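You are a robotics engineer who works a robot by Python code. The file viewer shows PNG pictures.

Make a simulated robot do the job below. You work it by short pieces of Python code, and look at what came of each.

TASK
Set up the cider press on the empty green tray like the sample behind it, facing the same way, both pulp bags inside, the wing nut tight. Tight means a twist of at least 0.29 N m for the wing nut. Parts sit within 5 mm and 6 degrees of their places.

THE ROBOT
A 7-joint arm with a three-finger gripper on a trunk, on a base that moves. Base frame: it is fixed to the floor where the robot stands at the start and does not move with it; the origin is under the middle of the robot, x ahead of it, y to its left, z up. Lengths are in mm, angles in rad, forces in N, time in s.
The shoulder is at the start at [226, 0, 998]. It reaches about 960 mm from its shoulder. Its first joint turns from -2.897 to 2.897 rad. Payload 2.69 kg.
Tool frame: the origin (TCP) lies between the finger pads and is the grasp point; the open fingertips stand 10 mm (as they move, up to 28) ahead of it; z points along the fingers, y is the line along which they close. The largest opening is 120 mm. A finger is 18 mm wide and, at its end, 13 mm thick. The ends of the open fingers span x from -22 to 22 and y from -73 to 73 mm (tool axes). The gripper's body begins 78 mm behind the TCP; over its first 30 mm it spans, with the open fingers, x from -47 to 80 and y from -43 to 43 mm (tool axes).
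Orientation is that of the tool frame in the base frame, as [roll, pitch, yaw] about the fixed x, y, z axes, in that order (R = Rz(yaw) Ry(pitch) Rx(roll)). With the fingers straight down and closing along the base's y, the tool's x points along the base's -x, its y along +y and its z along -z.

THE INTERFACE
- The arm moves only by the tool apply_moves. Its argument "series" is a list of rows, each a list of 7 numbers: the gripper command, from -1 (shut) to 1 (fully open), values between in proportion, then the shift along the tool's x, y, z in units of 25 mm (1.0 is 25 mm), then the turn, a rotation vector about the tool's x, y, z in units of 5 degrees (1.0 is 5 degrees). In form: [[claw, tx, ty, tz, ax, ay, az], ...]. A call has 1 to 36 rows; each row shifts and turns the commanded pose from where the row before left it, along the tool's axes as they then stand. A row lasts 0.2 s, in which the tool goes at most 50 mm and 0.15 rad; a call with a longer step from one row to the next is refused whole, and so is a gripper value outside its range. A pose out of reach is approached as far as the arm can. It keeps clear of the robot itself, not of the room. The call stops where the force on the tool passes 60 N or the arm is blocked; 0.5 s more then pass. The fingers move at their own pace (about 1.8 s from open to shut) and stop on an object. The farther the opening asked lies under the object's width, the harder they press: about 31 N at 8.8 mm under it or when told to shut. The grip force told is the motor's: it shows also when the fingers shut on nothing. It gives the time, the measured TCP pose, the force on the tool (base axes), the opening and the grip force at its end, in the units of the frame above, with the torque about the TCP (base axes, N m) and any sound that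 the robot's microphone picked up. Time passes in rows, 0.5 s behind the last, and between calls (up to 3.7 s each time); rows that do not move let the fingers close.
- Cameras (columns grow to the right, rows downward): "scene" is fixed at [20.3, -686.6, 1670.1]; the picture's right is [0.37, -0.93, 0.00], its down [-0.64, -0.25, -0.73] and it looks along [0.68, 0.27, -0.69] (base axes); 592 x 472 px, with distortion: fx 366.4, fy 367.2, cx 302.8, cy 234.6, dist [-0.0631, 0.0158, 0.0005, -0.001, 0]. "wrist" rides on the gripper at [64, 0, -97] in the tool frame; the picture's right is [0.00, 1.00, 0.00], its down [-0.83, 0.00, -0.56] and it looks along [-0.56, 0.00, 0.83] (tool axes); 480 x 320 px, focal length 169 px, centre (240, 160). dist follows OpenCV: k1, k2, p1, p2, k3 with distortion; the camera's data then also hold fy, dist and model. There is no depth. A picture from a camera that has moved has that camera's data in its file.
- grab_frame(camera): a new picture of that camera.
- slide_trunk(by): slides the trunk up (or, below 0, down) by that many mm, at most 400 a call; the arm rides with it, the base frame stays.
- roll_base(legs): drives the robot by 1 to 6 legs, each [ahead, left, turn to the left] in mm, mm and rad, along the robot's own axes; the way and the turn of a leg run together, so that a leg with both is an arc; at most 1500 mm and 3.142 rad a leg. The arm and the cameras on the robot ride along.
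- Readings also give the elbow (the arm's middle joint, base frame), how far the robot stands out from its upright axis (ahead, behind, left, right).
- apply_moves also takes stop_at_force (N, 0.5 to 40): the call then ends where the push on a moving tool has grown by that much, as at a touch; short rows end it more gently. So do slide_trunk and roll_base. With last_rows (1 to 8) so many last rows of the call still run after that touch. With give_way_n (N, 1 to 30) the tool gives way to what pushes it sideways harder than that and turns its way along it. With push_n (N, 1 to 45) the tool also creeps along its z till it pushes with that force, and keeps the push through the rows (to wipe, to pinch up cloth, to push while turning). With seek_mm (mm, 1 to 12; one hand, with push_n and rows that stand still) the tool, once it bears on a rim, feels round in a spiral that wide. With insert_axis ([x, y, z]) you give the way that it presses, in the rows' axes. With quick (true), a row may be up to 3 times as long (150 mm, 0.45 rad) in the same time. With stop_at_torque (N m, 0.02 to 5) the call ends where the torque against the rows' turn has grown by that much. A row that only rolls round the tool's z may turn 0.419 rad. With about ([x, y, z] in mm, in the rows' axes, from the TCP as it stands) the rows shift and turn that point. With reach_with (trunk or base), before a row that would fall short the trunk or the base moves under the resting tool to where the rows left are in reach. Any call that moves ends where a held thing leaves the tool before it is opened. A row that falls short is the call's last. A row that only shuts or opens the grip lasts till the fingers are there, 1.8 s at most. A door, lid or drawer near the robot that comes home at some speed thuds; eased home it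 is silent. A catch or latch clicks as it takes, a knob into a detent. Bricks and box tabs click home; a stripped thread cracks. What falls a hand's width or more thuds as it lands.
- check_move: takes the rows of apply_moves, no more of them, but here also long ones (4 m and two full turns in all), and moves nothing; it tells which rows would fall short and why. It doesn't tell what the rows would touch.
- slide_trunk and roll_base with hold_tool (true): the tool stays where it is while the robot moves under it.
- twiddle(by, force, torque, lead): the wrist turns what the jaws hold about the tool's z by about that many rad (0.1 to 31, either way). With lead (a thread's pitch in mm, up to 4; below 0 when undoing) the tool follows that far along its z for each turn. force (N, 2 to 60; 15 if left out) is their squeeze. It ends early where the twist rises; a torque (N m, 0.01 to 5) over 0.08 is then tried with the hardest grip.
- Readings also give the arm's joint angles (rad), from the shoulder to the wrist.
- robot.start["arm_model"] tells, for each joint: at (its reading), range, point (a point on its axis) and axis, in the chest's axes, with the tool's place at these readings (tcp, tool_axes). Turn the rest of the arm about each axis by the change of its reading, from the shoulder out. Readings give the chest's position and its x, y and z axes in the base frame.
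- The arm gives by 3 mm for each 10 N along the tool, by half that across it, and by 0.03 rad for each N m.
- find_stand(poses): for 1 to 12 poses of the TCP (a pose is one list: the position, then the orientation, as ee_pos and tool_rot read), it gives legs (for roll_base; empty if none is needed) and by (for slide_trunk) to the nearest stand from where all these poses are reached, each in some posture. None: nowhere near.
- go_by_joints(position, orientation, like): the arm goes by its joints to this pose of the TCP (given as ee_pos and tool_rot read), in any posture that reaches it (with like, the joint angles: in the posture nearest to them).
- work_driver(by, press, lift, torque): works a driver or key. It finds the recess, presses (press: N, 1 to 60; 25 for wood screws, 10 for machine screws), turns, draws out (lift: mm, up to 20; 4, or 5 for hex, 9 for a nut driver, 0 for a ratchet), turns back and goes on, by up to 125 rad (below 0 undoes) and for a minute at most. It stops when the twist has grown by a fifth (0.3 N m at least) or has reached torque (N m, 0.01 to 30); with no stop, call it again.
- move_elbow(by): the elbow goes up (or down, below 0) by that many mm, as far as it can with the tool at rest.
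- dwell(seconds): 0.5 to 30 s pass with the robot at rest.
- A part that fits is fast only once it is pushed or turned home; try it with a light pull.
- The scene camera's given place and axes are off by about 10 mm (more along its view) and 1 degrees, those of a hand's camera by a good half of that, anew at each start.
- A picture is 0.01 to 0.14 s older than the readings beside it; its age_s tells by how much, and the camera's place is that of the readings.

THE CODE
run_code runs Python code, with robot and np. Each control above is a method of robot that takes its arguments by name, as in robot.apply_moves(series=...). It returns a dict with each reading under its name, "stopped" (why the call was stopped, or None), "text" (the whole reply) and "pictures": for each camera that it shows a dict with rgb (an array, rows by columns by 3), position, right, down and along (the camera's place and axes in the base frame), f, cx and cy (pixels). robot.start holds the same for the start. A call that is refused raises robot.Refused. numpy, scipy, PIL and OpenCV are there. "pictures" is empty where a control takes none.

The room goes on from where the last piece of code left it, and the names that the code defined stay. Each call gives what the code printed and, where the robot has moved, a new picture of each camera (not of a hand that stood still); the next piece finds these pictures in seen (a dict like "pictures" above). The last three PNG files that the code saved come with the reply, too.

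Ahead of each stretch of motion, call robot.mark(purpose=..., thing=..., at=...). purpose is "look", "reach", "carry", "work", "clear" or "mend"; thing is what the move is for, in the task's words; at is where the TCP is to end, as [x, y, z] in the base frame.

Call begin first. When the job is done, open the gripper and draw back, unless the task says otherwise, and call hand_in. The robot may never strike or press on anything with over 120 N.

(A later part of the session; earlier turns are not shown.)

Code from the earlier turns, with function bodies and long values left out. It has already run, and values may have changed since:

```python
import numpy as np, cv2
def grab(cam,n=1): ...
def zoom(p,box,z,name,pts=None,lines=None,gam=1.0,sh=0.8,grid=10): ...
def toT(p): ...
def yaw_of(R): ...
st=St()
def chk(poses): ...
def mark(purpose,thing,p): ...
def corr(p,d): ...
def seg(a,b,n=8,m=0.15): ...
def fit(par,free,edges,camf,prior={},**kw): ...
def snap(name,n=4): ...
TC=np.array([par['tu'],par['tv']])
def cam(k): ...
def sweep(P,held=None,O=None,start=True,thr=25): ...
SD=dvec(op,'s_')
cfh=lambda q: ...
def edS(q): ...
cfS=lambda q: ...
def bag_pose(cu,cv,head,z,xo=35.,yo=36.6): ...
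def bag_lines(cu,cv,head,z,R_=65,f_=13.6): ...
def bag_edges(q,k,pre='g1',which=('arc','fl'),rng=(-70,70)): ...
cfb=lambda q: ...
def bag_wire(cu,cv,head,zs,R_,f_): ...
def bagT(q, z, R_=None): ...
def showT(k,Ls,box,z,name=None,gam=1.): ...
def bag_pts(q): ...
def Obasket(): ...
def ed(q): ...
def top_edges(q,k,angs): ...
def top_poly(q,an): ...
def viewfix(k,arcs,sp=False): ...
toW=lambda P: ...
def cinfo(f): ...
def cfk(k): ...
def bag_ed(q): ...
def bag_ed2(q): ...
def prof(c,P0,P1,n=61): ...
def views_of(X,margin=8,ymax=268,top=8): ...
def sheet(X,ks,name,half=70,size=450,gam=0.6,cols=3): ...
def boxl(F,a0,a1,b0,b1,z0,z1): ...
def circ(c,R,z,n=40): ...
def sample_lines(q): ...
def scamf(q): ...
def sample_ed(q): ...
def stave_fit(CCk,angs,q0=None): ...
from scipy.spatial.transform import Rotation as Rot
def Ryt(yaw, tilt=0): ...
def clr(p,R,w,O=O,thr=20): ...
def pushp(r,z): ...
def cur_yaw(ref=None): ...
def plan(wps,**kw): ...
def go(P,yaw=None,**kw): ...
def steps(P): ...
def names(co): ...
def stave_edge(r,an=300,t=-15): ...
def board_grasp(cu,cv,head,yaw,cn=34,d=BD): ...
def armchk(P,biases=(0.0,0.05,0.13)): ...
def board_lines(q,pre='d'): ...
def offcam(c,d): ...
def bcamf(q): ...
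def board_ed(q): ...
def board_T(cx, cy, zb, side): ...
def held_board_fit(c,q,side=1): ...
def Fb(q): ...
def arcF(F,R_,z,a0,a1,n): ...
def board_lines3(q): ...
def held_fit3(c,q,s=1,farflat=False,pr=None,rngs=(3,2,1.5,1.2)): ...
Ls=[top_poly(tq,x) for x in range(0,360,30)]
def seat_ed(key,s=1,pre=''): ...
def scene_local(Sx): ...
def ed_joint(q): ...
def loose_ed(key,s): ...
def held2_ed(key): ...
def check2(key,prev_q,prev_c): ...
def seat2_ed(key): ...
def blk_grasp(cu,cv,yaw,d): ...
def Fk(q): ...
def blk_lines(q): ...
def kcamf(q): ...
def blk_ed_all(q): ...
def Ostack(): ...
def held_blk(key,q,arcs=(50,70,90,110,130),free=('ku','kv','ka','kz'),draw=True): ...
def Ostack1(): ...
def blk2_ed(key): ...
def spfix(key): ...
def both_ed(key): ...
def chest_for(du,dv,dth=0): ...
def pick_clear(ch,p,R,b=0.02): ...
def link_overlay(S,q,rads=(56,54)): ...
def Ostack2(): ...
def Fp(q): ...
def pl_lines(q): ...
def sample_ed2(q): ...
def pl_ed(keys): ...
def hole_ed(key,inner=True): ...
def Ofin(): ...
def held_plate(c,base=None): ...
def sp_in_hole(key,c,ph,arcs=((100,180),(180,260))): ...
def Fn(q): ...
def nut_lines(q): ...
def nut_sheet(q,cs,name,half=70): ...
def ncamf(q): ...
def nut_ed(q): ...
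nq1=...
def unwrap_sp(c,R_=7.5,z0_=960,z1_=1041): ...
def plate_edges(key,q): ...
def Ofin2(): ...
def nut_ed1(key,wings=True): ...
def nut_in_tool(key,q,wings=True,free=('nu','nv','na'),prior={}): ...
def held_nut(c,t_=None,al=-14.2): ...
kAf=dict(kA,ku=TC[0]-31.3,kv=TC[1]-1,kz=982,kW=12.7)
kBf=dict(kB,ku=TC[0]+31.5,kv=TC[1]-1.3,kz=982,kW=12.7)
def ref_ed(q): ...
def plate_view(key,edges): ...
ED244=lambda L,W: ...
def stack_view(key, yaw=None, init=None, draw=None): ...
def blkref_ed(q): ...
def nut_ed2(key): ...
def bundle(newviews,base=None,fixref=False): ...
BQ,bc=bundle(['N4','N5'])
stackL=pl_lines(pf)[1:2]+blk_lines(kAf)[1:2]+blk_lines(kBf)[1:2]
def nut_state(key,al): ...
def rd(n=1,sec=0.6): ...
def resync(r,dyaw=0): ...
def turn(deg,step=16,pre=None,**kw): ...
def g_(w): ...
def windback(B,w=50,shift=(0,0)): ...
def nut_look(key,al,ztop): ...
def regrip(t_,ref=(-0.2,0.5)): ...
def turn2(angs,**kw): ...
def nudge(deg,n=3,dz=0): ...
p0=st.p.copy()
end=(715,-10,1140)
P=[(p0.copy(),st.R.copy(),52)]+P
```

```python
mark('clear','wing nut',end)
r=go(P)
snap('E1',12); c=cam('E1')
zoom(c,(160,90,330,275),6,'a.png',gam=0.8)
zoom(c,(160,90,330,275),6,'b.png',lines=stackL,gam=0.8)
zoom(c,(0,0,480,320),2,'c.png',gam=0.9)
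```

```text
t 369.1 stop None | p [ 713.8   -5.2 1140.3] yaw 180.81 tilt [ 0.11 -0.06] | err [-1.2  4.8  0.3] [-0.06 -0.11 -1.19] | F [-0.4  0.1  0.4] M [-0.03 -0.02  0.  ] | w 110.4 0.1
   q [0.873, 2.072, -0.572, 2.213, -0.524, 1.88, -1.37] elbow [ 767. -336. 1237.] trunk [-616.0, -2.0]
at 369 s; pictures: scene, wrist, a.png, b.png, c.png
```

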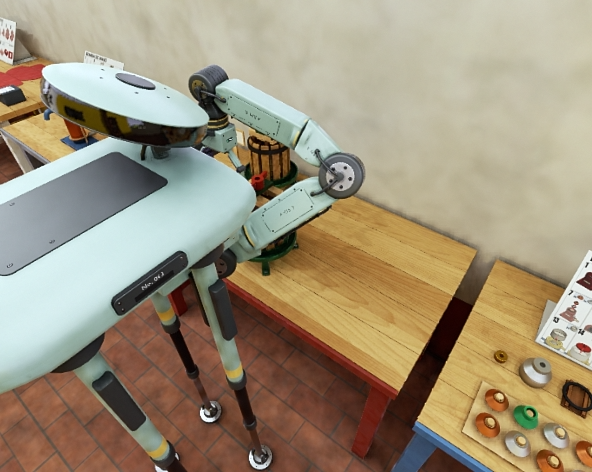

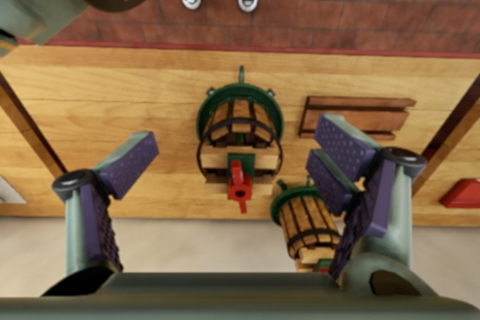

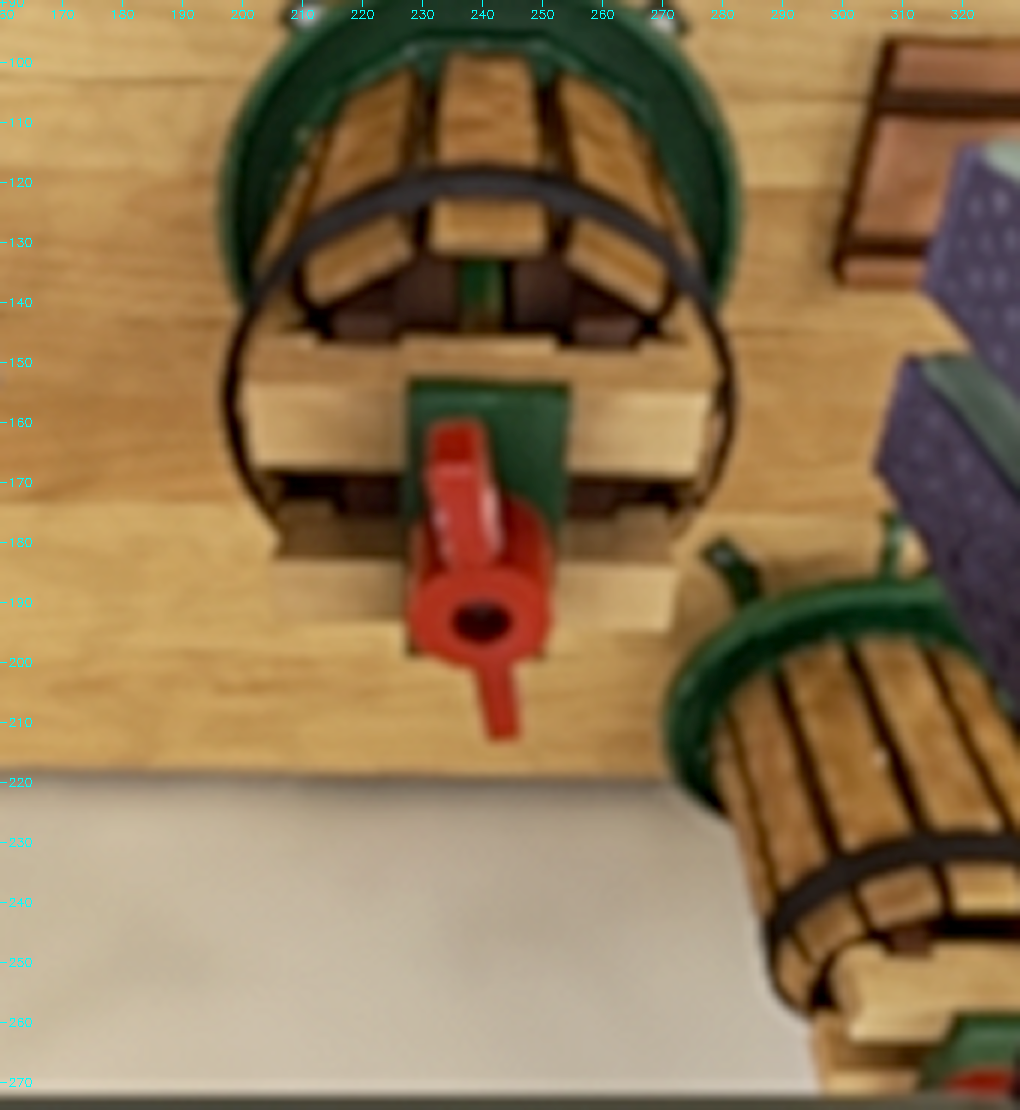

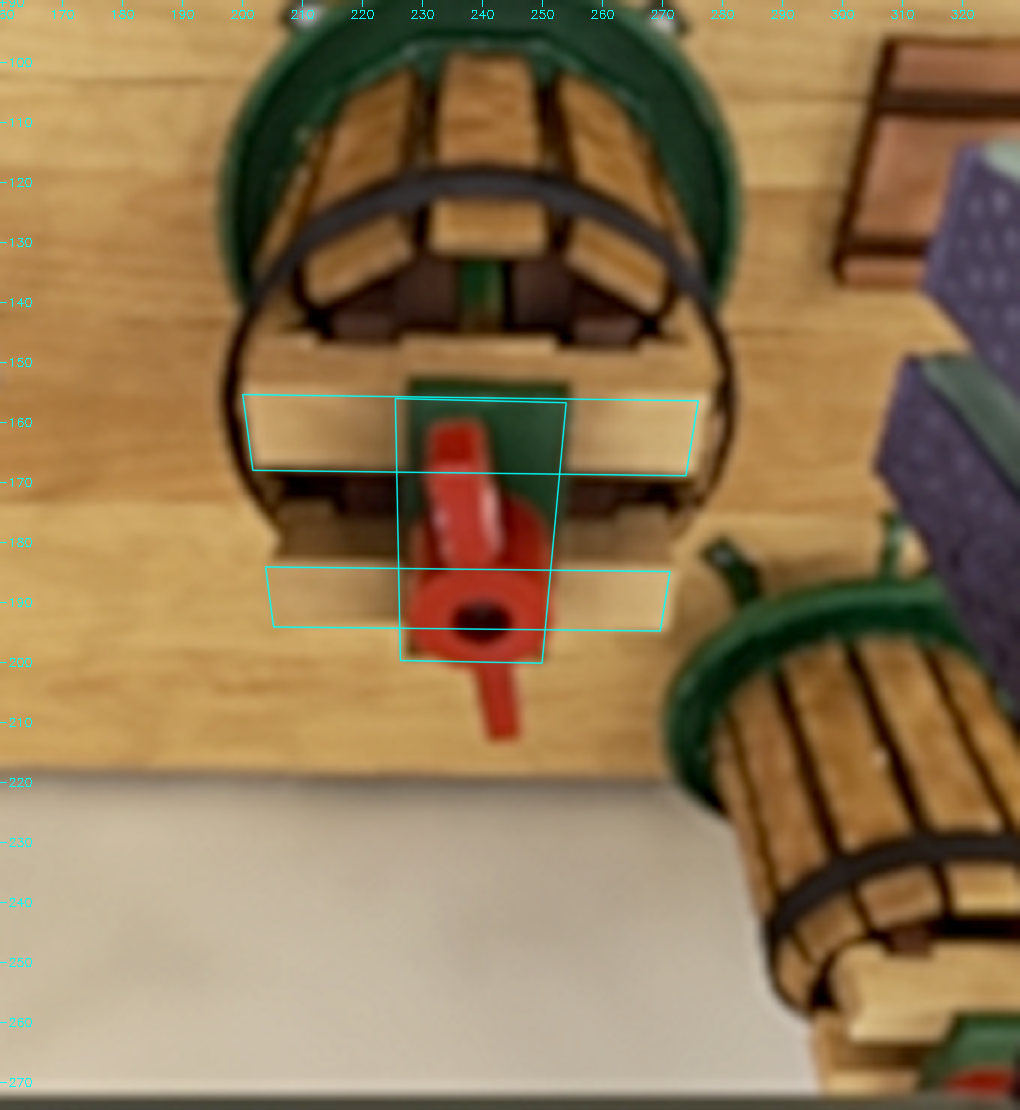

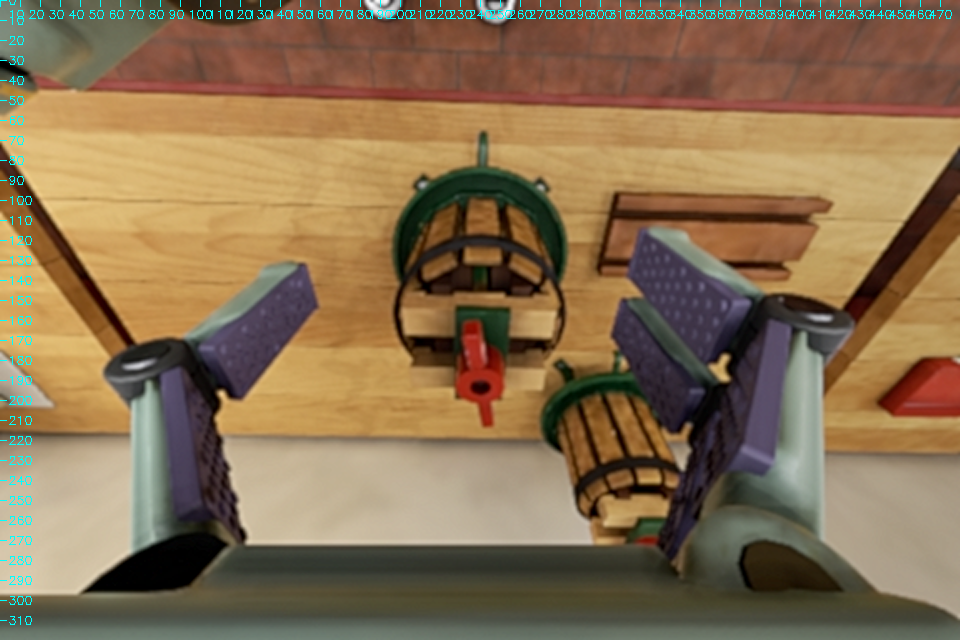

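```python
raw=cam('E1')
def cfE(q):
    c=dict(raw); Rr=Rot.from_euler('z',q['r'],degrees=True).as_matrix(); d=np.array([q['x'],q['y'],q['zz']])
    c['position']=c['tp']+Rr@(c['position']-c['tp'])+d
    for a_ in('right','down','along'): c[a_]=Rr@c[a_]
    return {'E1':c}
B_=BQ; H=kAf['kH']; W=B_['W']; L=B_['L']
FA=Fk(dict(kAf,ku=B_['au'],kv=B_['av'],ka=B_['aa'],kz=B_['z'])); FB=Fk(dict(kBf,ku=B_['bu'],kv=B_['bv'],ka=B_['ba'],kz=B_['z']))
def edE(q):
    E=[]
    for nm,F in(('A',FA),('B',FB)):
        for s_ in (1,-1):
            for t_ in (1,-1): E.append(('E1',nm+'%d%d'%(s_,t_),seg(F(s_*30,t_*W,H),F(s_*(L-4),t_*W,H),8,0.06),{}))
            E.append(('E1',nm+'e%d'%s_,seg(F(s_*L,-W+3,H),F(s_*L,W-3,H),5,0.06),{}))
    return E
qE=fit(dict(x=0,y=-2,zz=0,r=0),['x','y','zz','r'],edE,cfE,dict(x=(0,3),y=(0,3),zz=(0,1),r=(0,0.3)),rngs=(2.5,1.8,1.2,1.0),iters=4)
cE=cfE(qE)['E1']
hn=dict(nq1,nu=TC[0],nv=TC[1],nz=1021,na=189.7)
def edN(q):
    F=Fn(q); H=q['nH']; E=[('E1','hole',arcF(F,q['nr'],H,0,340,16),{'ch':[1,0,0]})]
    E.append(('E1','far1',arcF(F,q['nR'],H,100,155,8),{'ch':[1,-1,0]})); E.append(('E1','far2',arcF(F,q['nR'],H,205,255,8),{'ch':[1,-1,0]}))
    E.append(('E1','bot',arcF(F,q['nR'],0,12,60,8),{'ch':[1,-1,0]}))
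    for s_ in (-1,):
        for t_ in (1,-1): E.append(('E1','w%d%d'%(s_,t_),seg(F(s_*30,t_*5.6,q['w1']-2),F(s_*44,t_*5.6,q['w1']-2),5,0.1),{'ch':[1,-1,0]}))
    return E
hn=fit(hn,['nu','nv','nz','na'],edN,lambda q:{'E1':cE},{'nu':(TC[0],0.3)},rngs=(2.5,1.8,1.2,1.0),iters=4)
print('nut bottom',hn['nz'],'rel',hn['nu']-TC[0],hn['nv']-TC[1])
zoom(cE,(190,135,290,220),10,'a.png',lines=stackL+nut_lines(hn),gam=0.8)
zoom(cE,(185,60,295,220),6,'b.png',lines=Ls,gam=0.8)
sc=corr(toT(grab('scene',12)),SD)
zoom(sc,(205,110,335,285),6,'c.png',gam=0.8)
```

```text
x=5.35(0.33)  y=-2.19(0.28)  zz=-4.14(0.40)  r=0.40(0.12)
edges 12 off: []
nu=843.81(0.35)  nv=1.90(0.21)  nz=1022.17(0.45)  na=193.71(0.84)
edges 6 off: ['E1/far1:-0.35', 'E1/w-11:0.55', 'E1/w-1-1:-0.77']
nut bottom 1022.1695259793125 rel 0.15141832261258514 0.3289325756043888
at 369 s; pictures: a.png, b.png, c.png
```

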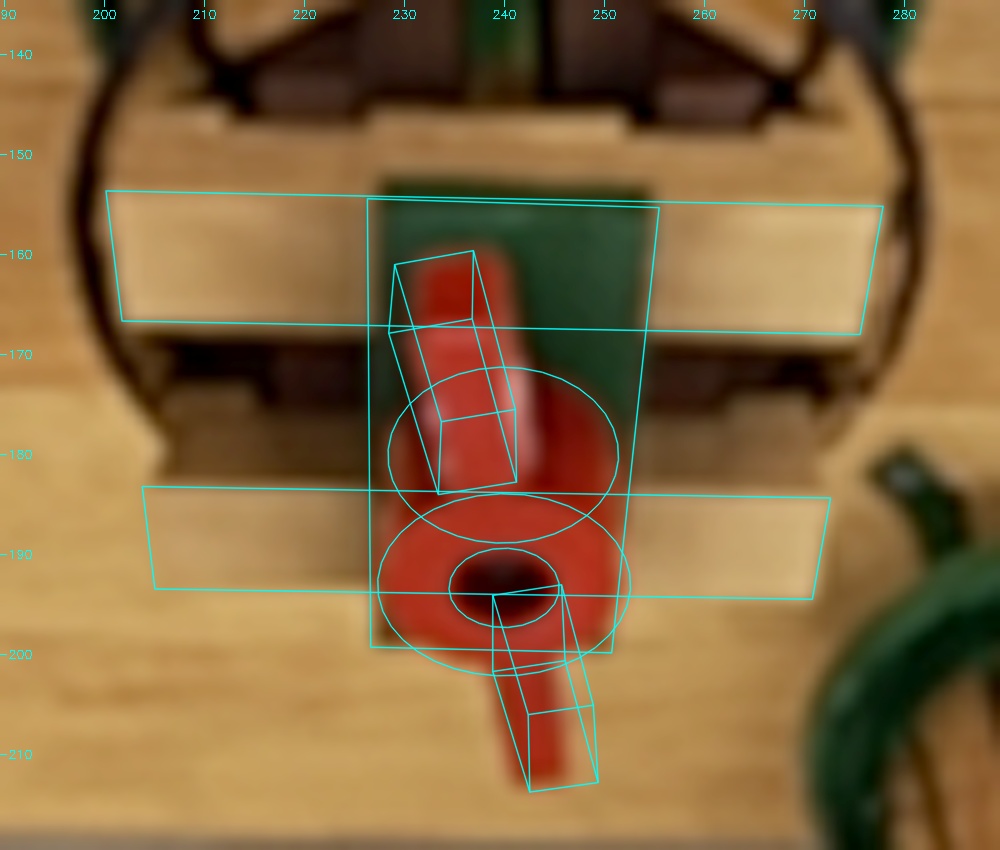

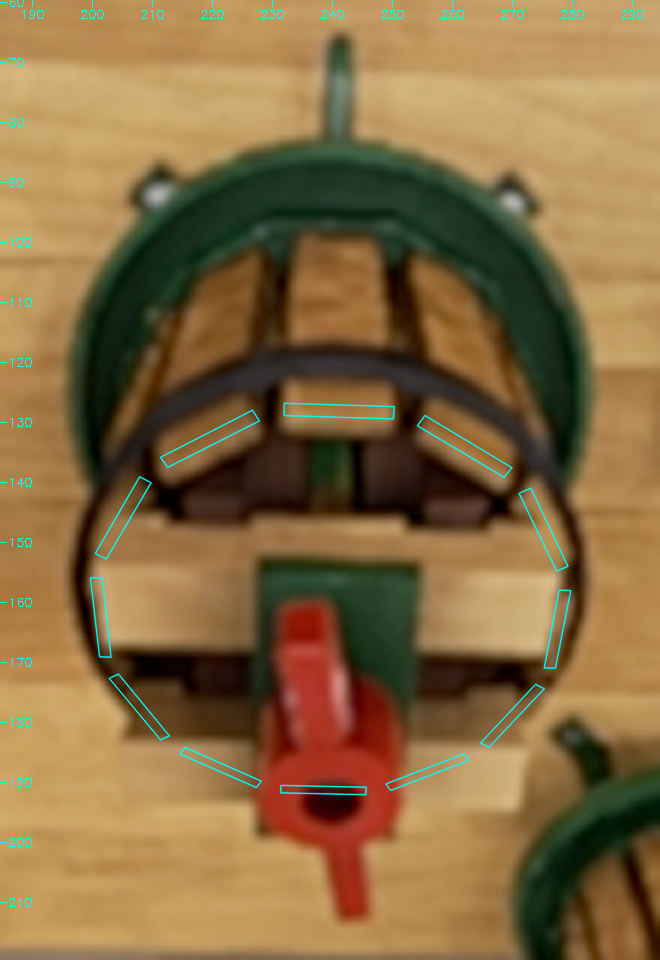

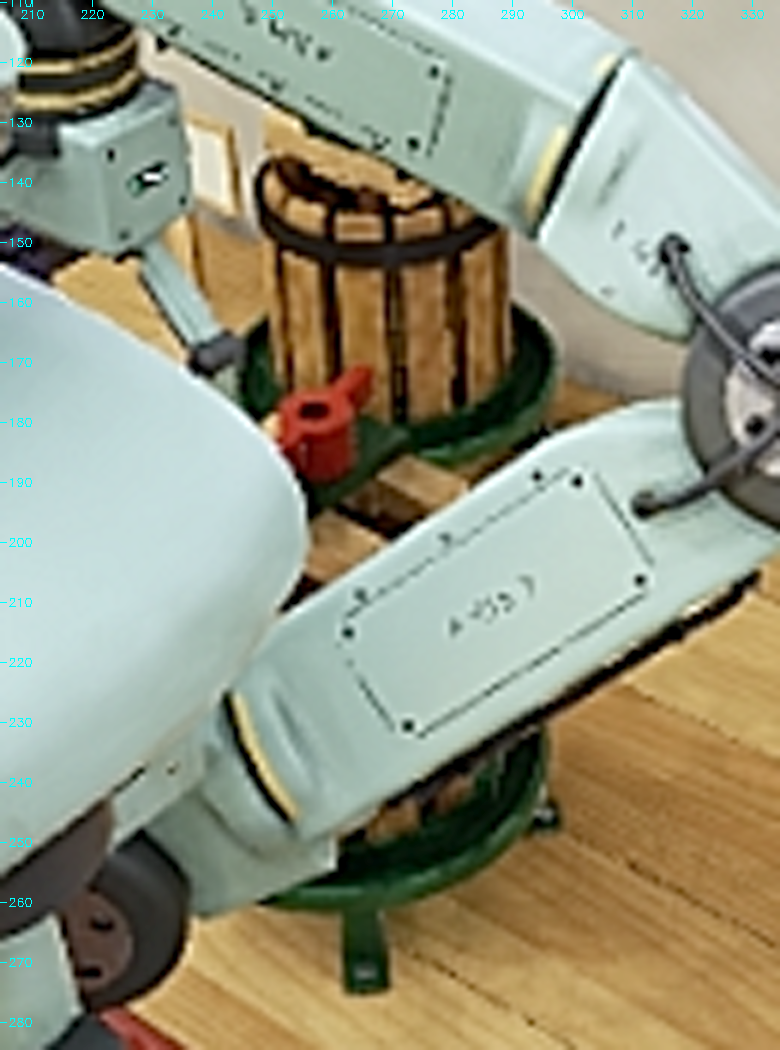

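Request:
hand_in()

```text
Handed in.
```

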